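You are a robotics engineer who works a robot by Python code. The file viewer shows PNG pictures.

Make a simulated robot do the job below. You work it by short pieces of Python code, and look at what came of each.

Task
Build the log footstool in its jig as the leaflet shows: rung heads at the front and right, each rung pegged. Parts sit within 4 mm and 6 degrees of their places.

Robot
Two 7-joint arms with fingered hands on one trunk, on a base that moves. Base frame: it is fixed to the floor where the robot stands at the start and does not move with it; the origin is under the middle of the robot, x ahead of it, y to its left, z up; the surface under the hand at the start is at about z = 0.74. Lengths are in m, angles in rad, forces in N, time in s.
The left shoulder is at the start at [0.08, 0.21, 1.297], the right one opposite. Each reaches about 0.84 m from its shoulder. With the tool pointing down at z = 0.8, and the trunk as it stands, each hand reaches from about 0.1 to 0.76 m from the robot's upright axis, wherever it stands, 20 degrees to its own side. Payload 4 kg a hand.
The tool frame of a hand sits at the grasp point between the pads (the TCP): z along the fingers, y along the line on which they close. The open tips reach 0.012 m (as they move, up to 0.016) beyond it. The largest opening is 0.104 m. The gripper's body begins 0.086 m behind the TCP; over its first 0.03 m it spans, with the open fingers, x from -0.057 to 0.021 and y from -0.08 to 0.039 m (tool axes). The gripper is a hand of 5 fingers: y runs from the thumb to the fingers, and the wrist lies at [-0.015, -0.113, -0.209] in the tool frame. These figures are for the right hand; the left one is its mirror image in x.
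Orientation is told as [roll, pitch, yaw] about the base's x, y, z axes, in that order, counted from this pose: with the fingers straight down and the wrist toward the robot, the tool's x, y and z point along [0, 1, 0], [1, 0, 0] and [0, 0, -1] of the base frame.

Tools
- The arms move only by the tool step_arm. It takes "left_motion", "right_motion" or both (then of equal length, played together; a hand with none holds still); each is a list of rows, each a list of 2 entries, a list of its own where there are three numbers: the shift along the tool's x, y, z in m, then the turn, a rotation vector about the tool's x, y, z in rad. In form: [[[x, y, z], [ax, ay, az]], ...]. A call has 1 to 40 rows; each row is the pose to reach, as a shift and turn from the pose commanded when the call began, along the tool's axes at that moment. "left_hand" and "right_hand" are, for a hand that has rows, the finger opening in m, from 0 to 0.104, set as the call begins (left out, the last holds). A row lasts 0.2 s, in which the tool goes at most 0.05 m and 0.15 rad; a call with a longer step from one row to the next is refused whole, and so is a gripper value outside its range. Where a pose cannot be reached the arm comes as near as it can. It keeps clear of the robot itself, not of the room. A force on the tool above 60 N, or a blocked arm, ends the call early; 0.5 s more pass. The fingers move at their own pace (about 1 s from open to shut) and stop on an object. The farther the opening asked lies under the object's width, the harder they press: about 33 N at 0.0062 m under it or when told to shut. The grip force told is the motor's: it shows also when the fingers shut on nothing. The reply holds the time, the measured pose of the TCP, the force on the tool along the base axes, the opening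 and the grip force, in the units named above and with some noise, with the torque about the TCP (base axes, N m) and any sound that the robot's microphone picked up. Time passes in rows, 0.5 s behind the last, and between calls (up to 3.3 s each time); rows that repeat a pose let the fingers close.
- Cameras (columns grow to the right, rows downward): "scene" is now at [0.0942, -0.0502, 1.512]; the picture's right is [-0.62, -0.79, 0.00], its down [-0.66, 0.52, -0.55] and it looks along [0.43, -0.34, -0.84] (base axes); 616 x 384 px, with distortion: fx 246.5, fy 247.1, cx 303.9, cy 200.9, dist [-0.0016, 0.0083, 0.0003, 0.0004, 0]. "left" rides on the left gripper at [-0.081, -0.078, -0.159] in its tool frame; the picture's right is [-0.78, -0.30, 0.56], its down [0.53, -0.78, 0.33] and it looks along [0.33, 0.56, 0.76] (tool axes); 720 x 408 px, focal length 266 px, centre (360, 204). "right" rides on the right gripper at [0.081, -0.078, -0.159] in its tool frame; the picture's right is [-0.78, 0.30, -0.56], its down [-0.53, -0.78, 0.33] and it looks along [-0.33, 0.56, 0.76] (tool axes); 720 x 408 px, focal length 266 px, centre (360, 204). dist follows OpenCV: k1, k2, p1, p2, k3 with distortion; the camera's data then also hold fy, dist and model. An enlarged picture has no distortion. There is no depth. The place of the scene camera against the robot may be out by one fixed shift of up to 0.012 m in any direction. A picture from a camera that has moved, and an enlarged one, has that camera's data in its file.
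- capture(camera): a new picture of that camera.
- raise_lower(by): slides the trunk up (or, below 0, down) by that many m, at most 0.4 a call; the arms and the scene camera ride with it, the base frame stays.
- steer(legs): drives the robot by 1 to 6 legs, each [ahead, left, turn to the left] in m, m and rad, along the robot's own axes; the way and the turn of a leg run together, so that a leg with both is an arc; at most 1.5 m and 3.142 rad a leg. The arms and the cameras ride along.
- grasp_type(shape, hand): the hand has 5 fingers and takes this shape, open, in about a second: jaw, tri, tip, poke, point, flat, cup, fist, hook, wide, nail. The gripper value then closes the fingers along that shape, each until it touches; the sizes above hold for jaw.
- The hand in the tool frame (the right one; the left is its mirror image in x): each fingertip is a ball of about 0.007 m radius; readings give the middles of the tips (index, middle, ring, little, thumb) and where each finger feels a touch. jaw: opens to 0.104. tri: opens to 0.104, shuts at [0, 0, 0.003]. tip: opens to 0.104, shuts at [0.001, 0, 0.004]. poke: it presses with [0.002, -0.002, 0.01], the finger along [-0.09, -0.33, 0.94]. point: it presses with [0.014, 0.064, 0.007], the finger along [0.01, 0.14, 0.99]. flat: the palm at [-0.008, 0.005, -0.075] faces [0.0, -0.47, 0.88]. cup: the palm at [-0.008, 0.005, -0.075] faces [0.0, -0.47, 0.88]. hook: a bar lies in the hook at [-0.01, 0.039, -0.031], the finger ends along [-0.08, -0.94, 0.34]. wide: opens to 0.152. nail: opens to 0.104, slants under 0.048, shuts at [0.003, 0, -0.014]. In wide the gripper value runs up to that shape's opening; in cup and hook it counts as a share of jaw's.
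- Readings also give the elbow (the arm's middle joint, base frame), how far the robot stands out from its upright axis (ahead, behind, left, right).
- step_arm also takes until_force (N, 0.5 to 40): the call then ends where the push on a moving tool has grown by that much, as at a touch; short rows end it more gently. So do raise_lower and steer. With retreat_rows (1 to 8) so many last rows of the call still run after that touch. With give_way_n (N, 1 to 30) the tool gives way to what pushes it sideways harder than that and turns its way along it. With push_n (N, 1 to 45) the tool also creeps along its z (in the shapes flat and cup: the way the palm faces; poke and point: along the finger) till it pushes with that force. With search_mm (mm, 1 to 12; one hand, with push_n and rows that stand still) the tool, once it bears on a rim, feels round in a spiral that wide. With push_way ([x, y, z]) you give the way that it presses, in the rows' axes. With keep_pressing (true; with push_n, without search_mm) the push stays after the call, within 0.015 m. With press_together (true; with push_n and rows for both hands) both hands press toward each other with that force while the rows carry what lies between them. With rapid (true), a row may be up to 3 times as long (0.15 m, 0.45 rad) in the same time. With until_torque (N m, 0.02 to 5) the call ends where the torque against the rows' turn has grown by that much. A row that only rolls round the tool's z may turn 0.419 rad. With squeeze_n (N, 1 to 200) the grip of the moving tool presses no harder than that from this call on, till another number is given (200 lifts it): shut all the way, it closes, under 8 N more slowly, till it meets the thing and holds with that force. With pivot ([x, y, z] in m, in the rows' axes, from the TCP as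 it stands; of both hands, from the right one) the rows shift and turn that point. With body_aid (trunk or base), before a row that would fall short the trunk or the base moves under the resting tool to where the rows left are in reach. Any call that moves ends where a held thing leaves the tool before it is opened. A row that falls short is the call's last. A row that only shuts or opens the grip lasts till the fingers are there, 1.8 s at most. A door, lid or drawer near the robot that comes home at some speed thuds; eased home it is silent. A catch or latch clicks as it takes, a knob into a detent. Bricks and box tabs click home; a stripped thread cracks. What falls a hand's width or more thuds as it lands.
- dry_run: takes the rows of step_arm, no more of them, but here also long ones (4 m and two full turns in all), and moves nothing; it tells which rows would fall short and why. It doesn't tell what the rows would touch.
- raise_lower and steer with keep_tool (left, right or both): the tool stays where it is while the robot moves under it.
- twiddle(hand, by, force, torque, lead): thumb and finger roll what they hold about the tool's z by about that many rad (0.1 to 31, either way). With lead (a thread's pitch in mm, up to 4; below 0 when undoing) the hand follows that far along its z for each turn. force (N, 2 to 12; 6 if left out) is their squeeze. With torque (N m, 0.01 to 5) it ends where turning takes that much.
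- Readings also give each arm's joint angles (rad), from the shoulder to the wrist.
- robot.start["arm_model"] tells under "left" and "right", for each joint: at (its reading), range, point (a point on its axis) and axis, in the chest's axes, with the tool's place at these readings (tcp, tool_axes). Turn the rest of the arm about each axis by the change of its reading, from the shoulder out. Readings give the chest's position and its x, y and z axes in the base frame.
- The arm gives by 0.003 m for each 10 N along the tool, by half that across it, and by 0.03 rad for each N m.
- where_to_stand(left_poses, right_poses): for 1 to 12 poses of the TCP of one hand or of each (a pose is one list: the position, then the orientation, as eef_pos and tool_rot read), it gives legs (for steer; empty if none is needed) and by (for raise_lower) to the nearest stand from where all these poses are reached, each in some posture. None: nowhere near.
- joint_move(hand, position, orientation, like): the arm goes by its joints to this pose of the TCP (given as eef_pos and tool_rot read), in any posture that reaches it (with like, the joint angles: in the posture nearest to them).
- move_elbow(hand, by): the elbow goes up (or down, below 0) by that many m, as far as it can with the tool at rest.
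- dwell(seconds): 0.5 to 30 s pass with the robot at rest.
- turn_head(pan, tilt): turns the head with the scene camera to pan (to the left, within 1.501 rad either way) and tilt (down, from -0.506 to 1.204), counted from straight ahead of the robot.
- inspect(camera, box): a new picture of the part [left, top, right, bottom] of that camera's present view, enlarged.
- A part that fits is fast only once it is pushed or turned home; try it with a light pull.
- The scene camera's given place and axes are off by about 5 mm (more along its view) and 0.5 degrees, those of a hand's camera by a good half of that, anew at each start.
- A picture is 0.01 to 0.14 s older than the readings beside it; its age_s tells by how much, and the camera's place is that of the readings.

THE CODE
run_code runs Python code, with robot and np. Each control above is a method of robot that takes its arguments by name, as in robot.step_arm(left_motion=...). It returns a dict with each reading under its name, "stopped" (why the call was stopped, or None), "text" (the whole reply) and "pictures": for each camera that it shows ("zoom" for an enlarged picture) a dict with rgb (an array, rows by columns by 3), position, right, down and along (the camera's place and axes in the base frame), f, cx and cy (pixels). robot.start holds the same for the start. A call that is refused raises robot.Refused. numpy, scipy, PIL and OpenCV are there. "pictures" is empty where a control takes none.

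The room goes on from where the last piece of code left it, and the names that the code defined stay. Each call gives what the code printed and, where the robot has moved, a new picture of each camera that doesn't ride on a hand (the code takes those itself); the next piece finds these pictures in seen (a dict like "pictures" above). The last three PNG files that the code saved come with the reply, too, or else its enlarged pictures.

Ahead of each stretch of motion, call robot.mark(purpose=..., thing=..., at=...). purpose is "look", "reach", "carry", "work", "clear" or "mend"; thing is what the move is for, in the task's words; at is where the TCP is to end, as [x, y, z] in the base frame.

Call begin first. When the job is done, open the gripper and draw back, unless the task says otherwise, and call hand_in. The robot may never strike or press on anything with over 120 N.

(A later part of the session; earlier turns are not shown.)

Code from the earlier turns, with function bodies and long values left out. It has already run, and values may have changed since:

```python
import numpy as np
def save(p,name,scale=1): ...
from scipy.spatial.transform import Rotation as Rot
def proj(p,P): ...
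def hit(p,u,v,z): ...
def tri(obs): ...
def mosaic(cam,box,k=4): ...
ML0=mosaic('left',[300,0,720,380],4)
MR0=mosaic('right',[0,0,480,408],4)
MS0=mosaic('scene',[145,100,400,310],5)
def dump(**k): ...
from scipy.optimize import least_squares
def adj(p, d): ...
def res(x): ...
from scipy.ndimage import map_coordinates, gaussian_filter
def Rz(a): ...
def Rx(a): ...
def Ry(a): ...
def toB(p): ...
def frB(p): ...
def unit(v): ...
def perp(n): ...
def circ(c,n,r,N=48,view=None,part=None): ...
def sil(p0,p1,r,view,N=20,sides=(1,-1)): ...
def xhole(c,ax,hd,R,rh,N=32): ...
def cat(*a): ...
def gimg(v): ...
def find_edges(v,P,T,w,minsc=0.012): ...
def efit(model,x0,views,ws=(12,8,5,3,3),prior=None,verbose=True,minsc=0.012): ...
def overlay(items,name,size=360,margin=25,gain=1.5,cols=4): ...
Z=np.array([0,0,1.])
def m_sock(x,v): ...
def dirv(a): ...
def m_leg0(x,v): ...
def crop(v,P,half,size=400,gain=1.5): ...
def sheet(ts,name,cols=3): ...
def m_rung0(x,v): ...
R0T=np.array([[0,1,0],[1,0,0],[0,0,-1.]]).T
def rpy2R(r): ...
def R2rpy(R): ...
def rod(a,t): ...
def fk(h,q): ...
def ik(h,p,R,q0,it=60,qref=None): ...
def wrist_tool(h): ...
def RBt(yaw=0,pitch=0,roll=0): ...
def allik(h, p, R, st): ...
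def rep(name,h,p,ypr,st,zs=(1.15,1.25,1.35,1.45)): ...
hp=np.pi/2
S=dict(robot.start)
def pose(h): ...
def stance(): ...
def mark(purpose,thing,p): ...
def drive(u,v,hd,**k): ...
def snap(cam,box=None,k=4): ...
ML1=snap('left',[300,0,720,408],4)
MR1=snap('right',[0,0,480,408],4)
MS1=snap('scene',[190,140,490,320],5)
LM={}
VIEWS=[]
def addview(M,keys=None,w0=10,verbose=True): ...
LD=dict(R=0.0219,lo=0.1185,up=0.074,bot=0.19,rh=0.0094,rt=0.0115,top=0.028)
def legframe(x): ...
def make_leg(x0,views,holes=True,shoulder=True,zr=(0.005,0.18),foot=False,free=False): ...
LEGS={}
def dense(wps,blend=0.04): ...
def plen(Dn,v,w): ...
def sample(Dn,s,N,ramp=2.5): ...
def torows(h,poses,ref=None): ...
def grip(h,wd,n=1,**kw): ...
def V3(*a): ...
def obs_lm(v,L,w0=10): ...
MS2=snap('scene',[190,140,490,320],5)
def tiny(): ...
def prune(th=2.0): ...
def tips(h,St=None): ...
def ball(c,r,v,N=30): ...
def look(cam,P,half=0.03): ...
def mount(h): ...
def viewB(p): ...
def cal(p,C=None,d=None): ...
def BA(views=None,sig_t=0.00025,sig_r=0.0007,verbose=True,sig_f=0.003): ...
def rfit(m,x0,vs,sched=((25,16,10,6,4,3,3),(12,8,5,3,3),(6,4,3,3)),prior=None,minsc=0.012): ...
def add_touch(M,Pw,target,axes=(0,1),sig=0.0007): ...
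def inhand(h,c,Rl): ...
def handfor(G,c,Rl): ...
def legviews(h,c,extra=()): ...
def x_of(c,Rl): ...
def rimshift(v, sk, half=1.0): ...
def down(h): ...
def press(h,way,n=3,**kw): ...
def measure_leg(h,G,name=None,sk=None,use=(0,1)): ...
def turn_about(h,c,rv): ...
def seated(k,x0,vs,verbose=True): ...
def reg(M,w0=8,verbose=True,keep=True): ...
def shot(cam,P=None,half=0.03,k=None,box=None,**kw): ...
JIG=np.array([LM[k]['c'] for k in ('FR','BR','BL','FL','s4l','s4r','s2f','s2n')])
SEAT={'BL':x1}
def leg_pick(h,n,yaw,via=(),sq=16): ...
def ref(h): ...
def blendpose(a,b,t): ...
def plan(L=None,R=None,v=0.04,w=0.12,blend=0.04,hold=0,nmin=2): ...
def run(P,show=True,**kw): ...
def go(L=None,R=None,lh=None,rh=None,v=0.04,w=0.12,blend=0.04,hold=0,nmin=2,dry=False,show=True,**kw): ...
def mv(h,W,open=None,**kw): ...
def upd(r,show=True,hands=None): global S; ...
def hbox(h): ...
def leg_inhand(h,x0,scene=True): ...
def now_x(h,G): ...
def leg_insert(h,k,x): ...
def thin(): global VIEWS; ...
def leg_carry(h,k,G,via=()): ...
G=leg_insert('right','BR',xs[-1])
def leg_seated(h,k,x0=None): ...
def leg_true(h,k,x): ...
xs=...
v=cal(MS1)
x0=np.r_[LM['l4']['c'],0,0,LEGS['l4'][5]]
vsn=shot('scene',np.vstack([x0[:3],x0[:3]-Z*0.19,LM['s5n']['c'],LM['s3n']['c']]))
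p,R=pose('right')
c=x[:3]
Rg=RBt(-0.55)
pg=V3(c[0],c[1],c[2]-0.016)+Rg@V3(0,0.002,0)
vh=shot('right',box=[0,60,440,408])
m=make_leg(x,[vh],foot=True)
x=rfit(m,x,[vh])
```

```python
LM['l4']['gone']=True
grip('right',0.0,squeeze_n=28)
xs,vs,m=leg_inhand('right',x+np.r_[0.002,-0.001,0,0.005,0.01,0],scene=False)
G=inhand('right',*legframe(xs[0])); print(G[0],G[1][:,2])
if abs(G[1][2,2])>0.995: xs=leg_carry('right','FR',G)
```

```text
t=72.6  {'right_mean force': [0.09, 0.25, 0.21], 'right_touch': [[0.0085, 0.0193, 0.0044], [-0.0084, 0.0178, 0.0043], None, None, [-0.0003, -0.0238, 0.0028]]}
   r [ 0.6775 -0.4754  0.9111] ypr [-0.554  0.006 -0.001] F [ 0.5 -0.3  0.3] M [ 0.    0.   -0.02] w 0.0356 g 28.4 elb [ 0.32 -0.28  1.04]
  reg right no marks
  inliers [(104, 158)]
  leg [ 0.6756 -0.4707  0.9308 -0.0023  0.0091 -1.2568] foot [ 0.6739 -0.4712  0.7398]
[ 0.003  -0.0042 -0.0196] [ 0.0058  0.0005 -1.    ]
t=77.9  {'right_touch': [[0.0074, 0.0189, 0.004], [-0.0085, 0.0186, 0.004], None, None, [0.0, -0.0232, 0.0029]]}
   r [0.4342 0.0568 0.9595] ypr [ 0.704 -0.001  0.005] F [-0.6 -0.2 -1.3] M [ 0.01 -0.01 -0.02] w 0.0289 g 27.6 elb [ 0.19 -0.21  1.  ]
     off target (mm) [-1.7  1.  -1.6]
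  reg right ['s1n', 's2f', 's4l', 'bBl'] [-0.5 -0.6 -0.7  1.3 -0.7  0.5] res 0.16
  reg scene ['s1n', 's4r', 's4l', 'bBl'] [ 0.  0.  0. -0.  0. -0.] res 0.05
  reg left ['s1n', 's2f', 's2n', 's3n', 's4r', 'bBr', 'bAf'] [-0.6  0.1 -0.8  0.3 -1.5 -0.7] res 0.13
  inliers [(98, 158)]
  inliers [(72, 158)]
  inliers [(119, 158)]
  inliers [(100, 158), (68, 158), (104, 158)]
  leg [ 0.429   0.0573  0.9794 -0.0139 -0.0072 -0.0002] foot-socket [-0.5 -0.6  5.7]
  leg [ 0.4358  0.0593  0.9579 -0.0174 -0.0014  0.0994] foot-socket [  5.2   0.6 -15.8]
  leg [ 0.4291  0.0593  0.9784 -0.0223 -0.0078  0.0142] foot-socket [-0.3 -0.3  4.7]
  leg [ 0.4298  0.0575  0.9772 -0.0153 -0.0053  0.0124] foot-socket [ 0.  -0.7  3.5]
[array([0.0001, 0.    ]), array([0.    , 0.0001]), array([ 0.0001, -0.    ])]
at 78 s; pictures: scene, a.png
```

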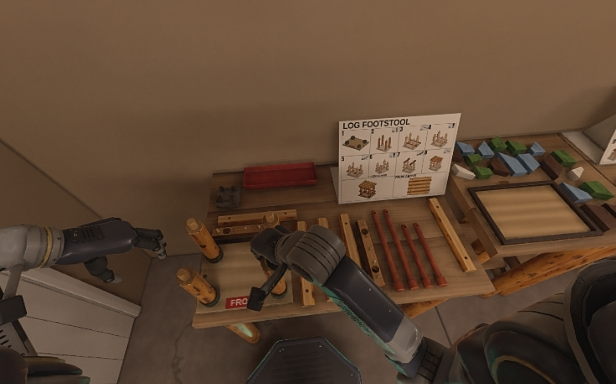

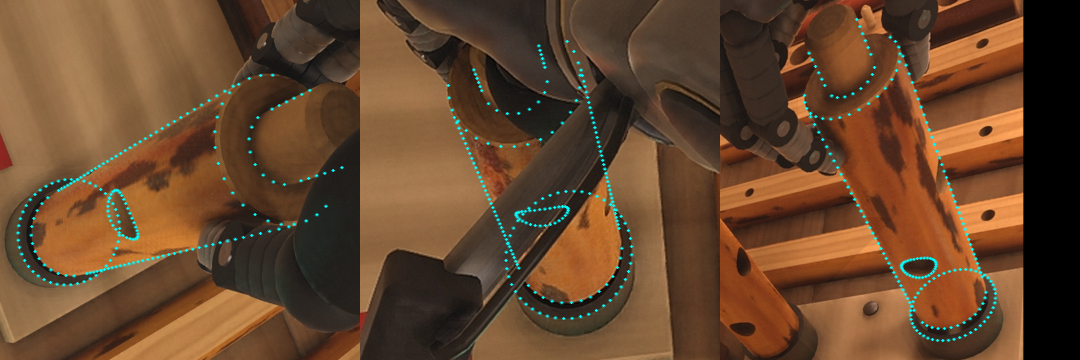

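```python
x=(xs[0]+xs[2])/2; x[5]=0.004
G=leg_insert('right','FR',x); xs,vs=leg_seated('right','FR',now_x('right',G)); tiny()
```

```text
t=80.6  {'right_touch': [[0.0066, 0.0187, 0.0039], [-0.0077, 0.0182, 0.0036], None, None, [0.0004, -0.0229, 0.0035]]}
   r [0.4353 0.0537 0.9264] ypr [ 0.704 -0.015  0.016] F [ 0.4 -0.2  4.4] M [-0.05  0.07  0.01] w 0.029 g 28.0 elb [ 0.16 -0.22  1.  ]
     off target (mm) [-0.5 -0.4  2.4]
  inliers [(78, 144)]
  seated FR [ 0.4318  0.0541  0.9423  0.0016 -0.0001  0.0142] shift [ 0.001  -0.0009]
  inliers [(104, 144)]
  seated FR [ 0.4307  0.0556  0.9449 -0.0019 -0.0008  0.0136] shift [-0. -0.]
  inliers [(72, 144), (104, 144)]
  seated FR [0.4313 0.0541 0.9434 0.0018 0.0005 0.0131] shift [ 0.0004 -0.0008]
at 81 s; pictures: scene, t.png
```

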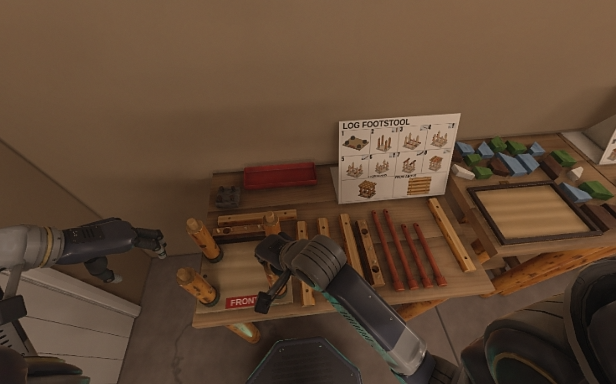

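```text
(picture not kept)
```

```python
mark('clear','leg',pose('right')[0]); grip('right',0.068); xs,vs=leg_seated('right','FR'); SEAT['FR']=xs[1]
thin(); BA(sig_f=0.0007,sig_t=0.0004,sig_r=0.001); prune()
def refresh(M):
    for W_ in VIEWS:
        if W_['cam']==M['cam'] and W_['S']['time_s']==M['S']['time_s']: M['d']=W_['d']; return cal(M)
    return reg(M,keep=False,verbose=False)
V={n:refresh(M) for n,M in dict(L0=ML0,R0=MR0,S0=MS0,L1=ML1,R1=MR1,S1=MS1,S2=MS2).items()}
RD=dict(r=0.009,rh=0.014,lh=0.0222,rp=0.003)
def rungframe(x):
    # x: centre of the head's inner face, yaw, pitch (tip down), roll; columns: along, side, peg hole axis
    return np.array(x[:3],float),Rz(x[3])@Ry(x[4])@Rx(x[5])
def xr_of(c,Rm): return np.r_[c,Rot.from_matrix(Rm).as_euler('ZYX')]
def make_rung(Lh,spans=None,head=True,hole=True,free=False):
    def m(x,v):
        c,Rm=rungframe(x); d=Rm[:,0]; D=dict(RD); L=Lh
        if free: L=x[6]; D.update(r=x[7],rh=x[8],lh=x[9],rp=x[10])
        parts=[sil(c+d*a,c+d*b,D['r'],v,max(3,int((b-a)/0.006))) for a,b in (spans or [(0.012,Lh)])]
        if head: parts+=[sil(c-d*(D['lh']-0.003),c-d*0.002,D['rh'],v,8),circ(c-d*(D['lh']-0.0007),d,D['rh']-0.0003,12,v,('near',1.2)),circ(c,d,D['rh'],12,v,('near',1.0))]
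        if hole: parts.append(xhole(c+d*L,d,Rm[:,2],D['r'],D['rp'],28))
        return cat(*parts)
    return m
RUNG={}; its=[]
for n,hr,tr,ts in (('r1',(451,573),(602,321),(828,326)),('r2',(508,598),(639,347),(881,321)),('r3',(559,621),(652,422),(962,387)),('r4',(608,642),(688,444),(1019,380))):
    a=hit(V['R1'],hr[0]*2,hr[1]*2,0.753); b,_=tri([(V['R1'],tr[0]*2,tr[1]*2),(V['S1'],ts[0]/.9,ts[1]/.9)]); d=b-Z*0.009-a; L=np.linalg.norm(d)-0.009
    x0=np.r_[a+unit(d)*0.009,np.arctan2(d[1],d[0]),0.019,0,L,0.009,0.014,0.0222,0.003]; vs=[V['R1'],V['S1']]+([V['L1']] if n in('r1','r2') else [])
    m=make_rung(L,free=True); x=rfit(m,x0,vs,sched=((10,6,4,3,3),(6,4,3,3)),prior=[.01]*3+[.1,.02,.3,.01,.001,.001,.002,.001]); print(n,x); RUNG[n]=x
    c,Rm=rungframe(x); its+=[(v,xhole(c+Rm[:,0]*x[6],Rm[:,0],Rm[:,2],x[7],x[10])[0]) for v in vs[:1]]
overlay(its,'a.png',size=250,margin=30)
```

```text
t=82.5  {'right_mean force': [0.07, 0.04, 0.1]}
   r [0.4355 0.0536 0.9262] ypr [ 0.706 -0.01   0.015] F [-0.  -0.2 -1.1] M [-0.01 -0.01  0.  ] w 0.0711 g 0.2 elb [ 0.16 -0.22  1.  ]
  inliers [(86, 144)]
  seated FR [ 0.4304  0.0545  0.9441  0.0005 -0.0052  0.0185] shift [ 0.0005 -0.0007]
  inliers [(104, 144)]
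  seated FR [ 0.4303  0.056   0.9446 -0.0044 -0.0022  0.0247] shift [-0.0002 -0.0001]
  inliers [(79, 144), (110, 144)]
  seated FR [ 0.4308  0.0545  0.9432  0.0007 -0.0011  0.0227] shift [ 0.0002 -0.0007]
left [ 2.5 -1.   0.3 -4.3 -2.1 -2.6] +- [1.1 0.7 1.6 0.6 0.5 0.6]
right [-0.3  1.  -6.8 -2.4 -2.2  3.7] +- [1.1 0.8 1.6 0.7 0.7 0.6]
scene [-1.4  5.3 -4.5 -0.2  4.7  1.6] +- [2.2 3.3 4.4 1.1 0.8 0.7]
shift [-4.5  3.5 -3.4] +- [2.4 2.2 5. ]
f [-0.2  0.  -0.1] +- [0.6 0.6 0.7]
cost 57.1 n 802 max 2.2 view d rms [0.27 0.19 0.28 0.44 0.67 0.66] max [0.62 0.38 0.76 1.03 1.51 2.14]
{'FR': (0.4314, 0.0551, 0.7825), 'BR': (0.5635, 0.0555, 0.7825), 'BL': (0.563, 0.2557, 0.7825), 'FL': (0.4309, 0.2553, 0.7825)} +- [0.0003 0.0003 0.002 ]
  inliers [(143, 148), (146, 148), (86, 148)]
r1 [ 0.4135 -0.3069  0.7533  0.002   0.0178 -0.0104  0.2534  0.009   0.0139  0.0227  0.0036]
  inliers [(137, 150), (136, 150), (53, 150)]
r2 [ 0.4136 -0.3518  0.7531  0.0015  0.0185  0.2272  0.2568  0.009   0.0139  0.0227  0.    ]
  inliers [(113, 128), (121, 128)]
r3 [ 0.4138 -0.3967  0.7531  0.0008  0.0254  0.7095  0.1949  0.0089  0.0136  0.0227  0.    ]
  inliers [(102, 126), (116, 126)]
r4 [ 0.4139 -0.442   0.7527 -0.0004  0.0284  0.5348  0.1916  0.0089  0.0139  0.0227  0.0041]
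at 83 s; pictures: scene, a.png
```

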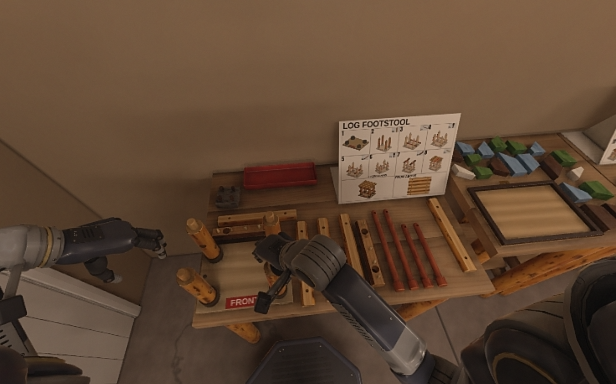

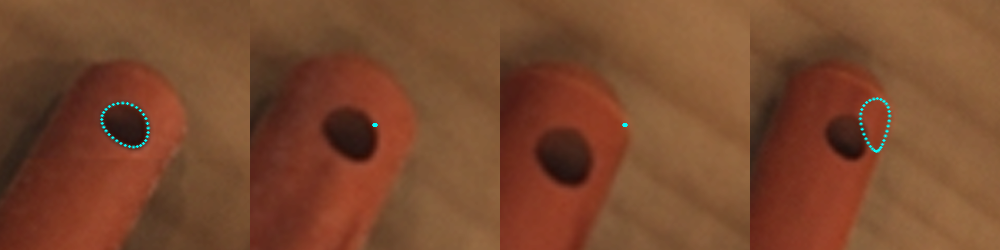

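```python
RD.update(rh=0.0139,lh=0.0227,rp=0.0035)
def hole_search(x,L,vs,dL=0.004,dr=0.5):
    Ls=np.arange(-dL,dL+1e-9,0.0003); rs_=np.arange(-dr,dr+1e-9,0.025); sc=np.zeros((len(Ls),len(rs_)))
    for v in vs:
        G=gimg(v)[...,0]
        for j,r_ in enumerate(rs_):
            c,Rm=rungframe(np.r_[x[:5],x[5]+r_]); d=Rm[:,0]
            Pi=xhole(c+d*L,d,Rm[:,2],RD['r'],RD['rp']-0.0006,20)[0]; Po=xhole(c+d*L,d,Rm[:,2],RD['r'],RD['rp']+0.0006,20)[0]
            for P,sg in ((Pi,-1),(Po,1)):
                uv=proj(v,P[None]+Ls[:,None,None]*d); sc[:,j]+=sg*map_coordinates(G,[uv[...,1]-.5,uv[...,0]-.5],order=1,mode='nearest').mean(1)
    i,j=np.unravel_index(sc.argmax(),sc.shape); return L+Ls[i],x[5]+rs_[j],sc.max()/len(vs)
for n in RUNG:
    x=RUNG[n].copy(); x[5]=0; L=0.2534 if n in('r1','r2') else 0.187
    print(n,[np.round(hole_search(x,L,[V[k]]),4) for k in ('R1','S1','S2')]); RUNG[n]=x[:6]
TZ=0.7393
p,R=pose('right'); c,Rm=rungframe(RUNG['r1']); pg=c+Rm[:,0]*0.10; print(pg)
W=[(p+Z*0.085,R,0.025),(V3(0.47,-0.15,1.0),RBt(-0.5),0.1),(V3(pg[0],pg[1],0.83),RBt(-hp))]
go(R=W,dry=True); tiny()
```

```text
r1 [array([0.2533, 0.    , 0.448 ]), array([ 0.2533, -0.025 ,  0.4274]), array([ 0.2533, -0.025 ,  0.4019])]
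r2 [array([0.2536, 0.    , 0.4355]), array([0.2533, 0.    , 0.3953]), array([ 0.2533, -0.025 ,  0.3981])]
r3 [array([0.1854, 0.    , 0.4087]), array([0.1851, 0.    , 0.379 ]), array([0.1851, 0.    , 0.4015])]
r4 [array([0.186 , 0.    , 0.3953]), array([0.1857, 0.    , 0.3781]), array([0.1857, 0.    , 0.3882])]
[ 0.5134 -0.3067  0.7515]
dry 24 rows: every row is in reach
right
at 83 s; pictures: scene, t.png
```

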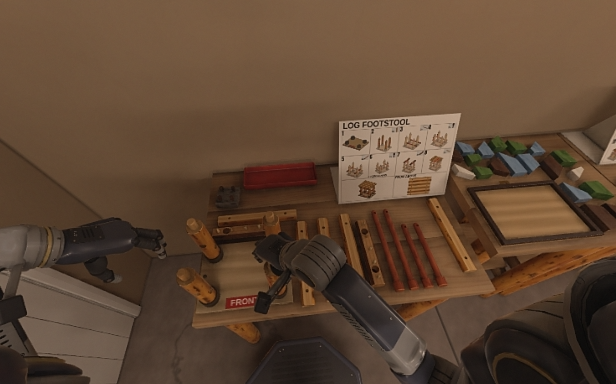

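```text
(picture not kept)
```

```python
LL,LS=0.2534,0.1854
mark('reach','long rung',pg); go(R=W,w=0.14)
r=upd(robot.grasp_type(shape='jaw',hand='right'),True,['right'])
vh=shot('right',box=[0,0,480,408]); m=make_rung(LL,hole=False); x=rfit(m,RUNG['r1'],[vh],prior=[.01]*3+[.1,.002,.001]); print(x,RUNG['r1'])
vl=shot('left',box=[280,0,600,300]); vsn=shot('scene',np.vstack([JIG,JIG+Z*0.19]))
save(vh,'a.png',0.45)
```

```text
t=87.9  
   r [ 0.5161 -0.3068  0.8286] ypr [-1.571  0.005  0.   ] F [-0.3 -0.8  0.3] M [0.   0.03 0.  ] w 0.0708 g 0.1 elb [ 0.2  -0.21  1.  ]
     off target (mm) [ 2.7 -0.1 -1.4]
t=88.8  
   r [ 0.5161 -0.3068  0.8285] ypr [-1.571  0.005  0.   ] F [ 0.2  0.1 -0.3] M [ 0.01  0.02 -0.03] w 0.0951 g 0.2 elb [ 0.2  -0.21  1.  ]
  reg right ['s5f'] [ 0.6 -0.4 -0.1  1.1  1.   0.9] res 0.12
  inliers [(79, 120)]
[ 0.4149 -0.3057  0.7546  0.0008  0.0174  0.    ] [ 0.4135 -0.3069  0.7533  0.002   0.0178  0.    ]
  reg left ['s1n', 's2f', 's2n', 's3f', 's3n', 's4r', 'bBr', 'bAf', 'bAn'] [-0.4 -0.1 -0.3  0.1 -0.9 -0.2] res 0.10
  reg scene ['s1f', 's1n', 's2f', 's2n', 's3f', 's4r', 's4l', 'BR', 'BL', 'bBl'] [ 0.1  0.  -0.2 -0.   0.1 -0. ] res 0.05
at 98 s; pictures: scene, a.png
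```

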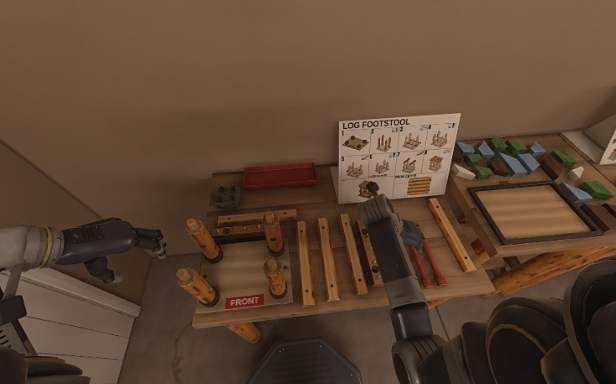

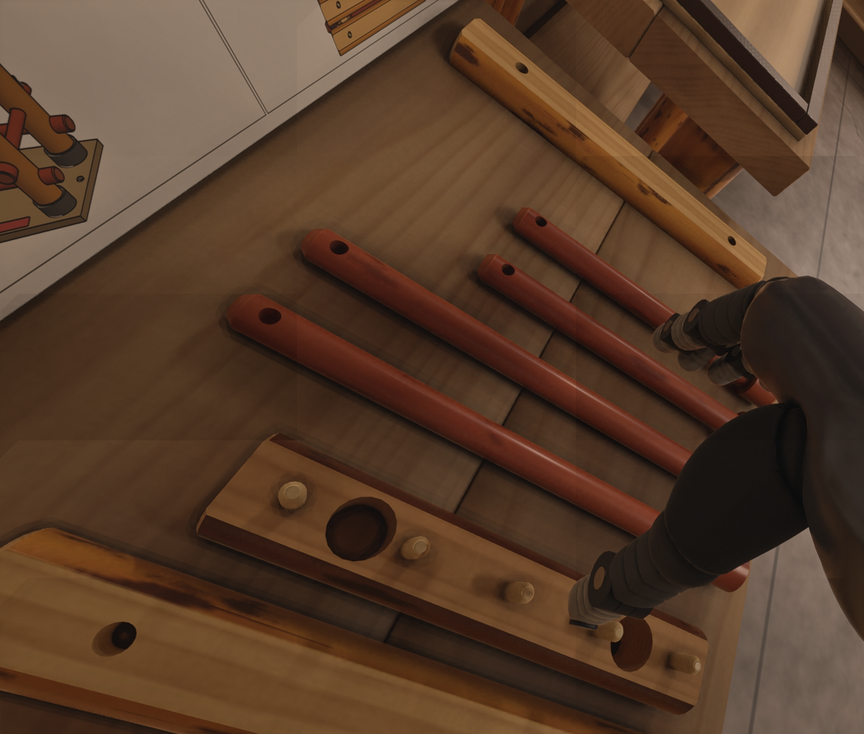

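```python
def obs_lm(v,L,w0=10):
    uv0=proj(v,L['c']); h,w=v['rgb'].shape[:2]
    if not(0<uv0[0]<w and 0<uv0[1]<h): return None
    if 'curve' in L: P,T=L['curve'](L['c'])
    elif L.get('near'): P,T=cat(*[circ(L['c'],Z,r,40,v,('near',L['near'])) for r in L['r']])
    else: P,T=cat(*[circ(L['c'],Z,r,36) for r in L['r']])
    U=proj(v,P); rad=np.linalg.norm(U-uv0,axis=1).mean()
    t=proj(v,P+T*1e-4)-U; t/=np.linalg.norm(t,axis=1)[:,None]; n=np.stack([-t[:,1],t[:,0]],1); G=gimg(v)
    w0=int(max(w0,min(30,0.003*v['f']/np.linalg.norm(L['c']-v['position']))))
    g=np.arange(-w0,w0+1); sh=np.stack(np.meshgrid(g,g),-1).reshape(-1,2).astype(float)
    q=U[None]+sh[:,None]; smp=lambda q: np.stack([map_coordinates(G[...,c],[q[...,1]-.5,q[...,0]-.5],order=1,mode='nearest') for c in range(3)],-1)
    sc=(np.linalg.norm(smp(q+n*1.2)-smp(q-n*1.2),axis=-1)**0.35).mean(1); d=sh[sc.argmax()]
    for w_ in (3,2.5,2.5):
        v2=dict(v); v2['cx']=v['cx']+d[0]; v2['cy']=v['cy']+d[1]
        e,nn,ok=find_edges(v2,P,T,w_,0.013)
        if ok.sum()<0.55*len(P): return None
        sg=((U-uv0)*nn).sum(1)/rad
        f=lambda x:(((U+x[:2]-e)*nn).sum(1)+x[2]*sg)[ok]
        s=least_squares(f,[*d,0],loss='cauchy',f_scale=0.5); d=s.x[:2]
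    inl=(np.abs(s.fun)<0.8).sum()/len(P)
    if inl<(0.6 if len(L['r'])>1 else 0.7) or abs(s.x[2])>max(1.5,0.03*rad): return None
    return uv0+d,inl,s.x[2]/rad*np.mean(L['r'])
for n in RUNG:
    c,Rm=rungframe(RUNG[n]); L=LL if n in('r1','r2') else LS
    LM[n]=dict(c=c+Rm[:,0]*L+Z*0.0087,r=[0.0035],curve=lambda c:xhole(c-Z*0.0087,[1,0,0],Z,0.009,0.0035,28))
MR2=vh['M']
def readd(M):
    global VIEWS
    old=[W_ for W_ in VIEWS if W_['cam']==M['cam'] and W_['S']['time_s']==M['S']['time_s']]; VIEWS=[W_ for W_ in VIEWS if not any(W_ is o for o in old)]
    o=dict(old[0]['obs']) if old else {}
    v=cal(M); O={}
    for k in LM:
        if LM[k].get('gone') and k not in o: continue
        q=obs_lm(v,LM[k],10)
        if q is not None: O[k]=q[0]
    M['obs']=O; VIEWS.append(M); print(M['cam'],{k:tuple(np.round(O[k]-proj(v,LM[k]['c']),1).tolist()) for k in O})
for M in (MR2,MR1,ML1,MR0,MS0,MS2): readd(M)
BA(sig_f=0.0007,sig_t=0.0004,sig_r=0.001); prune(); print(MR2['d']*1000,{n:LM[n]['c'] for n in RUNG}); tiny()
```

```text
right {'s5f': (-0.1, 0.1), 'r3': (-2.0, -0.2), 'r4': (-0.9, -1.3)}
right {'s1f': (0.0, -0.0), 's2f': (0.0, -0.0), 's2n': (0.1, 0.1), 's3f': (0.0, -0.0), 's3n': (0.0, 0.0), 's4r': (-0.0, -0.1), 'bAf': (-0.1, 0.0), 'bAn': (-0.1, 0.1), 'BR': (0.2, 0.0), 's5f': (0.0, 0.0), 'r1': (0.1, -0.1), 'r2': (0.1, -0.4), 'r3': (0.3, -0.4), 'r4': (0.5, -1.4)}
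left {'s1f': (0.0, 0.0), 's1n': (-0.1, -0.1), 's2f': (-0.0, -0.1), 's2n': (-0.0, 0.1), 's3f': (0.1, -0.2), 's3n': (-0.0, 0.0), 's4r': (-0.1, -0.0), 'bBr': (0.0, 0.0), 'bAf': (0.1, -0.1), 'BR': (0.1, -0.0), 'l3': (-0.2, 0.2), 'r1': (-0.8, -0.2), 'r2': (-0.8, -0.8)}
right {'s1f': (-0.1, -0.1), 's1n': (-0.1, 0.1), 's2f': (0.0, -0.1), 's2n': (-0.1, -0.0), 's3f': (0.1, -0.1), 's3n': (0.0, 0.0), 's4r': (-0.1, -0.1), 's4l': (0.0, 0.2), 'bBr': (-0.0, 0.0), 'bAf': (0.0, -0.1), 'bAn': (0.1, -0.0), 'FR': (-0.0, 0.0), 'BR': (-0.0, -0.0), 'l3': (0.1, 0.1), 'r1': (-0.0, -0.2), 'r2': (0.3, -0.4)}
scene {'s1f': (0.1, 0.1), 's1n': (0.0, 0.0), 's2f': (0.0, 0.0), 's2n': (0.1, 0.1), 's3f': (0.1, -0.1), 's3n': (-0.0, 0.0), 's4r': (0.0, 0.0), 'bAf': (-0.0, 0.1), 'bAn': (-0.1, 0.0), 'FR': (-0.0, -0.1), 'BR': (-0.1, -0.1), 'BL': (-0.1, -0.0), 'l1': (-0.0, 0.0), 'l2': (-0.1, 0.0), 'l3': (0.1, -0.0), 'l4': (-0.1, 0.0), 'r1': (-0.1, 0.1), 'r3': (-0.0, -0.3)}
scene {'s1f': (-0.0, 0.0), 's1n': (0.0, -0.1), 's2f': (0.0, -0.0), 's2n': (0.0, -0.0), 's3f': (0.0, -0.0), 's3n': (0.0, -0.0), 's4r': (-0.1, 0.1), 's4l': (0.2, 0.0), 'bBr': (0.0, 0.1), 'bAf': (-0.1, -0.0), 'bAn': (0.0, -0.1), 'FR': (-0.1, -0.1), 'BR': (-0.0, 0.0), 'bBl': (0.0, 0.1), 's5f': (-0.0, -0.0), 'l1': (-0.4, -0.1), 'l2': (0.1, 0.1), 'l3': (0.1, 0.1), 'l4': (0.1, 0.0), 'r1': (-0.2, -0.0), 'r2': (-0.2, -0.3), 'r3': (0.0, -0.3), 'r4': (-0.2, -1.0)}
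left [ 2.4 -1.   0.4 -4.5 -2.2 -2.6] +- [1.1 0.7 1.5 0.6 0.5 0.5]
right [-0.3  0.8 -6.7 -2.3 -2.4  3.7] +- [1.1 0.7 1.5 0.7 0.7 0.6]
scene [-1.5  5.3 -4.4  0.   4.5  1.6] +- [2.1 3.3 4.4 1.  0.7 0.6]
shift [-4.5  3.3 -3.5] +- [2.3 2.2 5. ]
f [-0.2  0.1 -0. ] +- [0.6 0.6 0.7]
cost 61.7 n 904 max 2.3 view d rms [0.27 0.21 0.28 0.45 0.67 0.64] max [0.62 0.4  0.7  1.09 1.57 2.22]
{'FR': (0.4316, 0.0553, 0.7826), 'BR': (0.5636, 0.0557, 0.7826), 'BL': (0.5631, 0.2558, 0.7826), 'FL': (0.431, 0.2554, 0.7826)} +- [0.0002 0.0002 0.002 ]
[ 0.3839 -0.3998 -0.0446  0.7848  0.6715  0.4888] {'r1': array([ 0.6673, -0.3061,  0.7571]), 'r2': array([ 0.6674, -0.3511,  0.7572]), 'r3': array([ 0.5998, -0.3965,  0.7567]), 'r4': array([ 0.5999, -0.4414,  0.7568])}
at 98 s; pictures: t.png
```

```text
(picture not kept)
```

```python
v=cal(MR2)
overlay([(v,circ(LM[k]['c'],Z,LM[k]['r'][0])[0]) for k in ('s3f','bAf','bAn')]+[(v,LM[k]['curve'](LM[k]['c'])[0]) for k in ('r1',)],'a.png',size=300,margin=30)
```

```text
at 98 s; pictures: a.png
```

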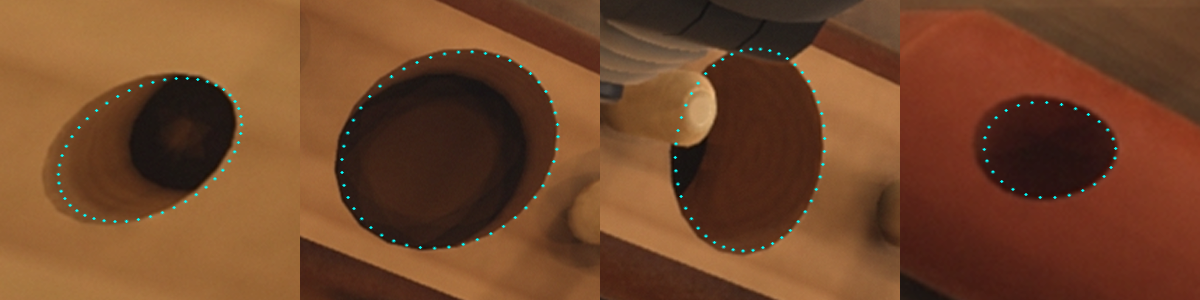

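```python
for k in LM:
    if k[0]=='s': LM[k]['r']=[0.00468]
    if k[0]=='b': LM[k]['r']=[0.0118]
    if k[0]=='r': LM[k]['r']=[0.0037]; LM[k]['curve']=lambda c:xhole(c-Z*0.0087,[1,0,0],Z,0.009,0.0037,28)
RD['rp']=0.0037
for M in (MR2,): readd(M)
BA(sig_f=0.0007,sig_t=0.0004,sig_r=0.001); prune(); print(MR2['d']*1000,{n:LM[n]['c'] for n in RUNG})
vh=cal(MR2); m=make_rung(LL); x=rfit(m,RUNG['r1'],[vh],prior=[.01]*3+[.1,.002,.1]); print(x,RUNG['r1']); tiny()
```

```text
right {'s3f': (-5.5, -0.5), 'bAf': (-2.6, -0.5), 'bAn': (-2.1, 0.9), 's5f': (-0.0, 0.0), 'r1': (-1.8, -1.0), 'r2': (-1.4, -0.8), 'r3': (0.0, -0.1), 'r4': (0.1, -0.1)}
left [ 2.4 -1.1  0.4 -4.5 -2.4 -2.7] +- [1.1 0.7 1.5 0.5 0.5 0.5]
right [-0.2  0.8 -6.6 -2.  -2.3  3.5] +- [1.1 0.7 1.5 0.6 0.7 0.5]
scene [-1.4  5.3 -4.3  0.1  4.4  1.5] +- [2.1 3.3 4.4 1.  0.7 0.6]
shift [-4.5  3.3 -3.5] +- [2.3 2.2 5. ]
f [-0.2  0.  -0.1] +- [0.6 0.5 0.7]
cost 63.3 n 914 max 2.2 view d rms [0.28 0.2  0.29 0.51 0.68 0.64] max [0.62 0.4  0.72 1.6  1.55 2.11]
{'FR': (0.4317, 0.0552, 0.7826), 'BR': (0.5637, 0.0556, 0.7826), 'BL': (0.5631, 0.2557, 0.7826), 'FL': (0.4311, 0.2553, 0.7826)} +- [0.0002 0.0002 0.002 ]
[ 0.4818 -0.3006  0.072   1.6022  0.7899 -0.4574] {'r1': array([ 0.6673, -0.3061,  0.7573]), 'r2': array([ 0.6675, -0.3511,  0.7573]), 'r3': array([ 0.5997, -0.3963,  0.7572]), 'r4': array([ 0.5998, -0.4413,  0.7572])}
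  inliers [(107, 148)]
[ 0.4131 -0.3069  0.7526  0.0066  0.0055 -0.0024] [ 0.4135 -0.3069  0.7533  0.002   0.0178  0.    ]
at 98 s; pictures: t.png
```

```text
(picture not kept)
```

```python
c,Rm=rungframe(RUNG['r1']); Rg=RBt(-hp+0.002,0,0); ax=c+Rm[:,0]*0.10; pg=V3(ax[0],LM['r1']['c'][1]-0.0005,ax[2]+0.0035)+Rg@V3(0,0.0008,0)
mark('reach','long rung',pg); go(R=[(pg+Z*0.016,Rg)],rh=0.029,v=0.02); print(S['right_fingertips'])
vh=shot('right',box=[100,100,480,408]); save(vh,'a.png',0.5)
x=rfit(make_rung(LL,head=False),RUNG['r1'],[vh],prior=[.002,.01,.0005,.1,.0005,.05]); c2,R2=rungframe(x); print(x,inhand('right',c2+R2[:,0]*0.1,R2)[0])
```

```text
t=100.1  
   r [ 0.5133 -0.3085  0.7703] ypr [-1.571  0.005  0.   ] F [ 0.  -0.4 -0.9] M [ 0.02 -0.   -0.02] w 0.0288 g 0.0 elb [ 0.2 -0.2  1. ]
     off target (mm) [-0.1 -1.1 -0.7]
[[0.0061, 0.0168, 0.0035], [-0.0109, 0.0202, 0.0027], [-0.0273, 0.0227, 0.0002], [-0.0414, 0.0233, -0.0123], [0.001, -0.0152, 0.0003]]
  reg right ['r1', 'r3'] [-0.7  0.1 -0.9  0.6 -0.7 -0.7] res 0.14
  inliers [(75, 108)]
[ 0.4135 -0.3065  0.754   0.0028  0.0177 -0.0122] [ 0.0001 -0.0022  0.0181]
at 100 s; pictures: scene, a.png
```

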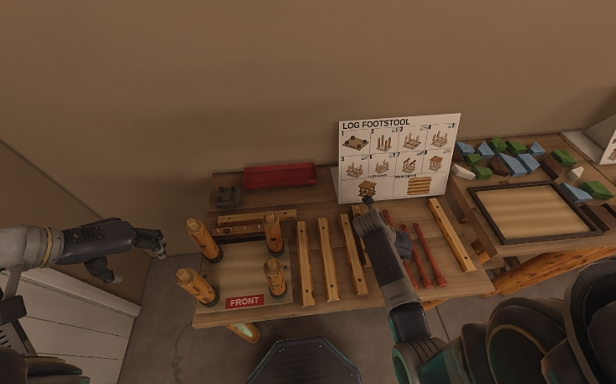

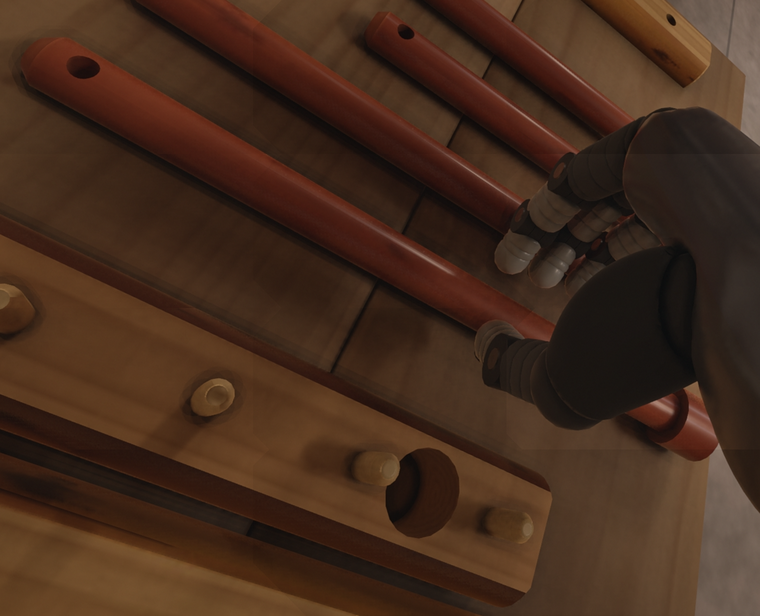

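```python
r=robot.dry_run(right_motion=[[[0,0,0],[0,0,0]]]); print(r)
import re,ast
def tips_now(h):
    r=robot.dry_run(**{h+'_motion':[[[0,0,0],[0,0,0]]]}); T=np.array(ast.literal_eval(re.search(r'base frame\): (\[\[.*?\]\])',r['text']).group(1))); p,R=pose(h); return (toB(T)-p)@R
print(tips_now('right'))
T=tips('right'); overlay([(vh,cat(*[ball(t,.007,vh) for t in T[[0,1,2,4]]])[0])],'a.png',size=500,margin=90,gain=2.5)
```

```text
{'stopped': None, 'text': 'every row is in reach\nright fingertips at the last pose, as now bent (base frame): [[0.405, -0.459, 0.768], [0.388, -0.457, 0.768], [0.372, -0.455, 0.77], [0.357, -0.453, 0.783], [0.41, -0.426, 0.77]]', 'every row is in reach': '', 'right fingertips at the last pose, as now bent (base frame)': [[0.405, -0.459, 0.768], [0.388, -0.457, 0.768], [0.372, -0.455, 0.77], [0.357, -0.453, 0.783], [0.41, -0.426, 0.77]], 'pictures': {}}
[[ 0.006   0.0155  0.0022]
 [-0.0109  0.0185  0.0022]
 [-0.0268  0.0211  0.0002]
 [-0.0417  0.0235 -0.0128]
 [ 0.0013 -0.0175  0.0004]]
at 100 s; pictures: scene, a.png
```

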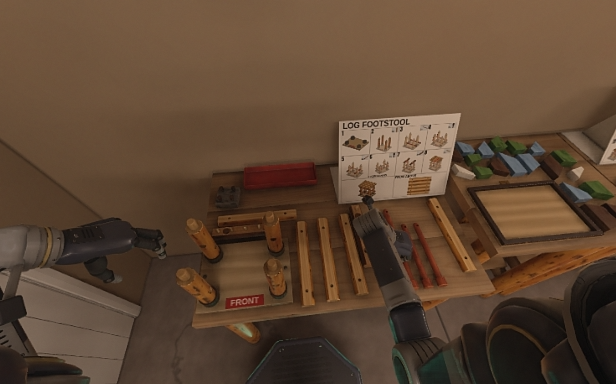

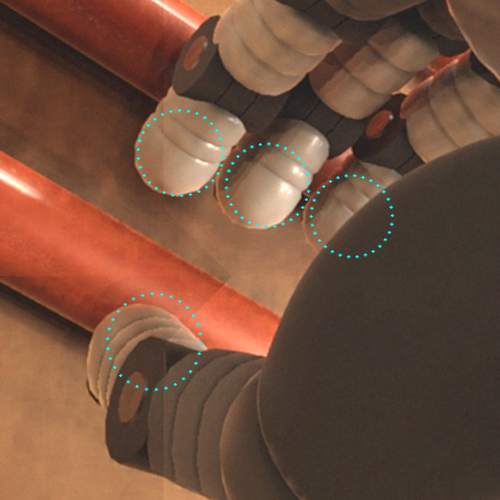

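```python
p,R=pose('right'); r0=ref('right'); pt=r0[0]+R@V3(0,-0.0022,0)-Z*0.0155
ps=[(r0[0]+R@V3(0,-0.0022*a,0)-Z*d,r0[1]) for a,d in ((0.6,0.0005),(1,0.002),(1,0.005),(1,0.009),(1,0.013),(1,0.0155))]
mark('reach','long rung',pt); run({'right':ps},right_hand=0.035,until_force=3); print(S['right_fingertips'])
vh=shot('right',box=[0,100,480,408]); save(vh,'a.png',0.4)
```

```text
t=101.9 STOPPED: stopped in row 6 (right hand): the force on the tool changed by as much as was asked; the commanded pose now lies on the row's line, as far along as the tool got {'right_touch': [None, [-0.011, 0.0434, 0.0], None, None, None], 'stopped in row 6 (right hand)': "the force on the tool changed by as much as was asked; the commanded pose now lies on the row's line, as far along as the tool got"}
   r [ 0.5143 -0.305   0.7594] ypr [-1.571  0.003  0.   ] F [0.3 0.9 1. ] M [-0.04  0.02  0.02] w 0.0348 g 0.0 elb [ 0.2 -0.2  1. ]
     off target (mm) [0.9 0.8 4.2]
[[0.0065, 0.0238, 0.0036], [-0.0102, 0.0245, 0.004], [-0.027, 0.0248, 0.0015], [-0.0421, 0.0268, -0.0115], [-0.0004, -0.0251, 0.003]]
  reg right ['r1', 'r3'] [ 0.6  0.4  0.1  0.2  1.  -0.6] res 0.16
at 102 s; pictures: scene, a.png
```

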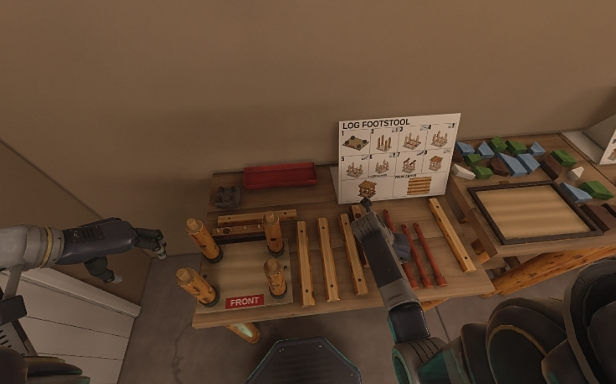

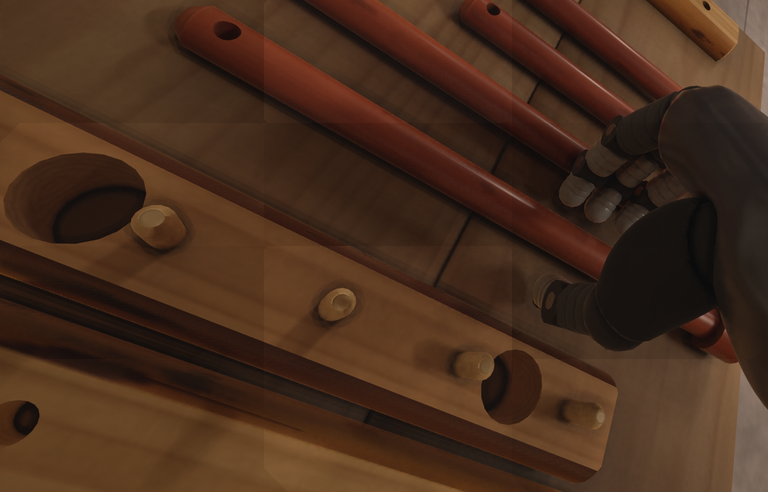

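```python
v=vh
for n in ('r1','r2'): 
    o=obs_lm(v,LM[n],10); print(n,None if o is None else o[0]-proj(v,LM[n]['c']))
c,Rm=rungframe(RUNG['r1']); ax=V3(0.5143,-0.3064,0.7515); Rg=RBt(-hp,-0.13,0); pt=ax-Rg@V3(0,0,0.003); r0=ref('right'); print(pt)
ps=[blendpose(r0,(pt,Rg),t) for t in (0.0,0.15,0.45,0.8,1.0)]
mark('reach','long rung',pt); run({'right':ps},right_hand=0.029,until_force=3); print(S['right_fingertips'])
vh=shot('right',box=[0,100,480,408]); save(vh,'a.png',0.4)
```

```text
r1 [ 0.0416 -0.202 ]
r2 None
[ 0.5143 -0.306   0.7545]
t=103.4  {'right_touch': [None, None, None, None, [0.0037, -0.0257, 0.0114]]}
   r [ 0.5135 -0.3051  0.7563] ypr [-1.566 -0.133  0.005] F [-0.3  1.4  2.4] M [0.06 0.02 0.01] w 0.0281 g 0.1 elb [ 0.2  -0.21  1.  ]
     off target (mm) [-0.8  0.9  1.8]
[[0.0064, 0.022, 0.0043], [-0.0111, 0.0214, 0.0039], [-0.027, 0.0217, 0.0007], [-0.0428, 0.0238, -0.012], [0.0, -0.0231, 0.0027]]
  reg right ['r3'] [-0.9  0.5  0.  -0.6 -0.8 -0.4] res 0.09
at 104 s; pictures: scene, a.png
```

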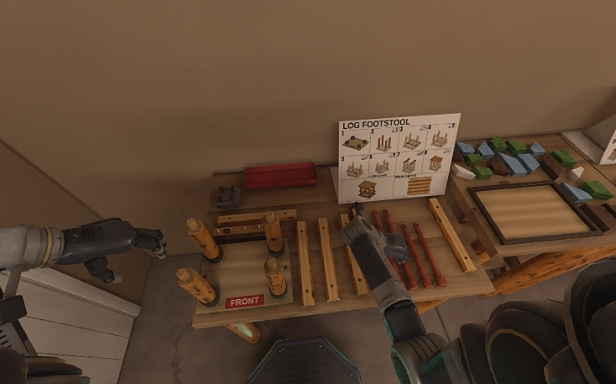

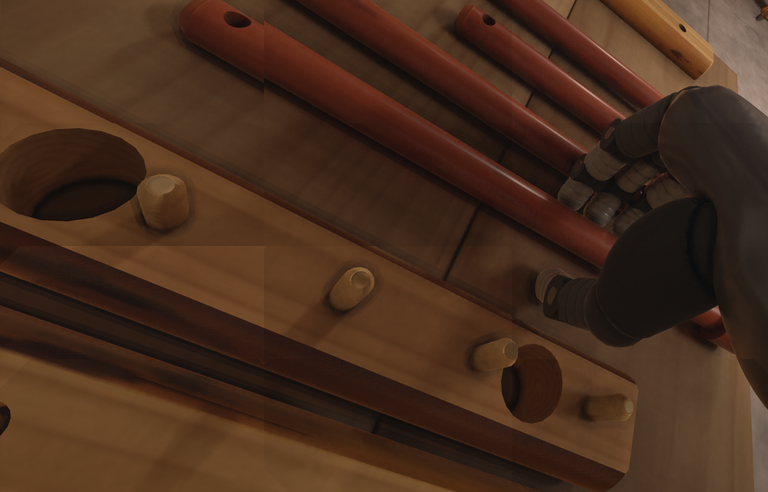

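```python
r0=ref('right'); run({'right':[(r0[0]+Z*0.0014,r0[1])]*4},right_hand=0.0,squeeze_n=22); print(S['right_fingertips'])
def rung_meas(x0,L,cams,name=None,spans=None,head=True,hole=True,prior=None,dr=0.5,extra=JIG,boxes=None):
    c,Rm=rungframe(x0); P=np.array([c-Rm[:,0]*0.023,c+Rm[:,0]*0.1,c+Rm[:,0]*(L+0.012)]); vs=[]
    for cam in cams: vs.append(shot(cam,np.vstack([P,extra]) if cam!='right' else None,box=None if cam!='right' else [0,40,480,408],verbose=False))
    m=make_rung(L,spans,head,False); x=rfit(m,x0,vs,prior=prior or [.01,.01,.01,.1,.1,1e-4])
    if hole:
        hs=[hole_search(x,L,[v],0.006,dr) for v in vs]; print('  hole',np.round(hs,4).tolist())
        good=[(v,h) for v,h in zip(vs,hs) if h[2]>0.2]
        if good:
            Lm,rl,_=hole_search(x,L,[v for v,h in good],0.006,dr); c,Rm=rungframe(x); x=np.r_[c+Rm[:,0]*(Lm-L),x[3:5],rl]
            m=make_rung(L,spans,head,True); x=rfit(m,x,vs,sched=((5,3,3),(3,3)),prior=[.003,.003,.003,.03,.03,.1])
    c,Rm=rungframe(x); print('  rung',x,'tip',c+Rm[:,0]*(L+0.012),'marks',[len(v['M']['obs']) for v in vs])
    if name: overlay([(v,m(x,v)[0]) for v in vs],name,size=400,margin=30)
    return x,vs
x,vs=rung_meas(RUNG['r1'],LL,['right','scene','left'],'a.png')
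```

```text
t=105.3  {'right_mean force': [-0.14, -0.19, 0.66], 'right_touch': [[0.0059, 0.0064, 0.0045], [-0.0103, 0.0063, 0.0043], [-0.0266, 0.0044, 0.001], None, [0.0006, -0.0109, 0.0028]]}
   r [ 0.5136 -0.3063  0.757 ] ypr [-1.565 -0.133  0.   ] F [ 0.6 -0.7  0.1] M [-0.01 -0.01  0.02] w 0.0123 g 21.9 elb [ 0.2  -0.21  1.  ]
     off target (mm) [-0.3 -0.8  0.2]
[[0.0059, 0.0104, 0.0043], [-0.0113, 0.0105, 0.0032], [-0.0272, 0.011, 0.0002], [-0.0421, 0.0066, -0.0119], [0.0001, -0.0166, 0.0027]]
  inliers [(80, 120), (40, 120), (48, 120)]
  hole [[0.2519, -0.25, 0.707], [0.2522, -0.325, 0.3894], [0.2525, -0.35, 0.3199]]
  inliers [(90, 148), (65, 148), (48, 148)]
  rung [ 0.4138 -0.3021  0.7537 -0.0145  0.0177 -0.2753] tip [ 0.6792 -0.3059  0.749 ] marks [3, 13, 9]
at 105 s; pictures: scene, a.png
```

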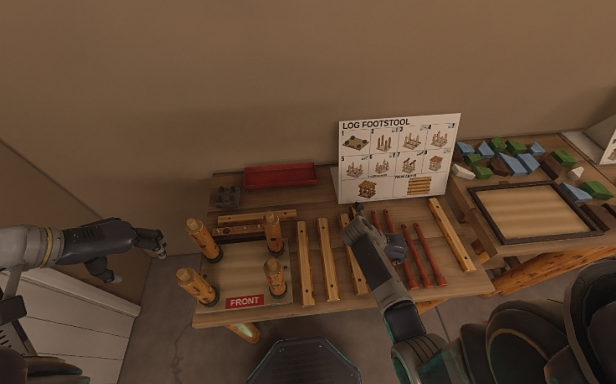

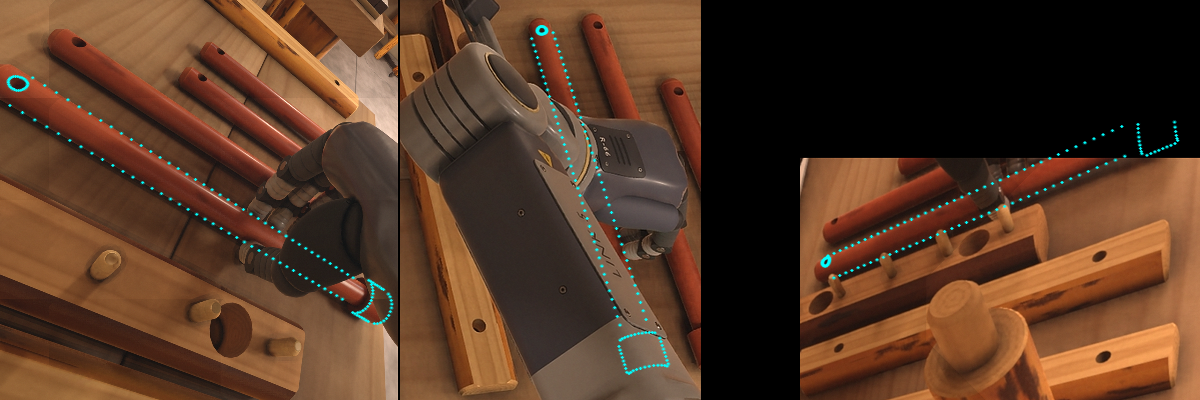

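```python
LM['r1']['gone']=True
ZS=0.9439; ZLO=ZS-LD['lo']; ZUP=ZS-LD['up']
def line_of(a,b,z):
    A=V3(*LM[a]['c'][:2],z); B=V3(*LM[b]['c'][:2],z); d=unit(B-A); return A,d,Rz(np.arctan2(d[1],d[0]))
G=inhand('right',*rungframe(x)); print(G[0],G[1])
A,d,Rl=line_of('BR','BL',ZLO); TIPL=LL+0.012
pt,Rt=handfor(G,A-d*(0.022+0.02+TIPL),Rl); print(pt,Rot.from_matrix(Rt@R0T.T).as_euler('ZYX'))
p,R=pose('right'); W=[(p+Z*0.066,R,0.025),(pt-d*0.02,Rt,0.02),(pt,Rt)]
mark('carry','long rung',pt); go(R=W,w=0.13)
def now_r(h,G): p,R=pose(h); return xr_of(p+R@G[0],R@G[1])
x0=now_r('right',G); print(x0); x,vs=rung_meas(x0,LL,['right','scene','left'],'a.png')
```

```text
[-0.0998 -0.0052  0.0027] [[ 0.9996  0.0147  0.0226]
 [ 0.0177 -0.9898 -0.1415]
 [ 0.0203  0.1418 -0.9897]]
[ 0.5684 -0.152   0.8294] [0.0208 0.142  0.0228]
t=109.2  {'right_touch': [[0.0075, 0.0045, 0.0045], [-0.0108, 0.0059, 0.0052], [-0.0272, 0.0058, 0.0005], None, [-0.0017, -0.0119, 0.0062]]}
   r [ 0.568  -0.1528  0.8298] ypr [0.018 0.139 0.017] F [0.2 0.3 0.6] M [ 0.02 -0.    0.02] w 0.0078 g 21.6 elb [ 0.19 -0.21  0.99]
     off target (mm) [-0.4 -0.8  0.4]
[ 0.5641 -0.2526  0.8262  1.5717  0.0057 -0.0031]
  inliers [(31, 120), (21, 120), (33, 120)]
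  hole [[0.2594, 0.1469, 0.1546], [0.2537, 0.4719, 0.0702], [0.2537, -0.3281, 0.038]]
  rung [ 0.5617 -0.2404  0.8339  1.544   0.1207 -0.0031] tip [0.5687 0.023  0.802 ] marks [4, 10, 6]
at 109 s; pictures: scene, a.png
```

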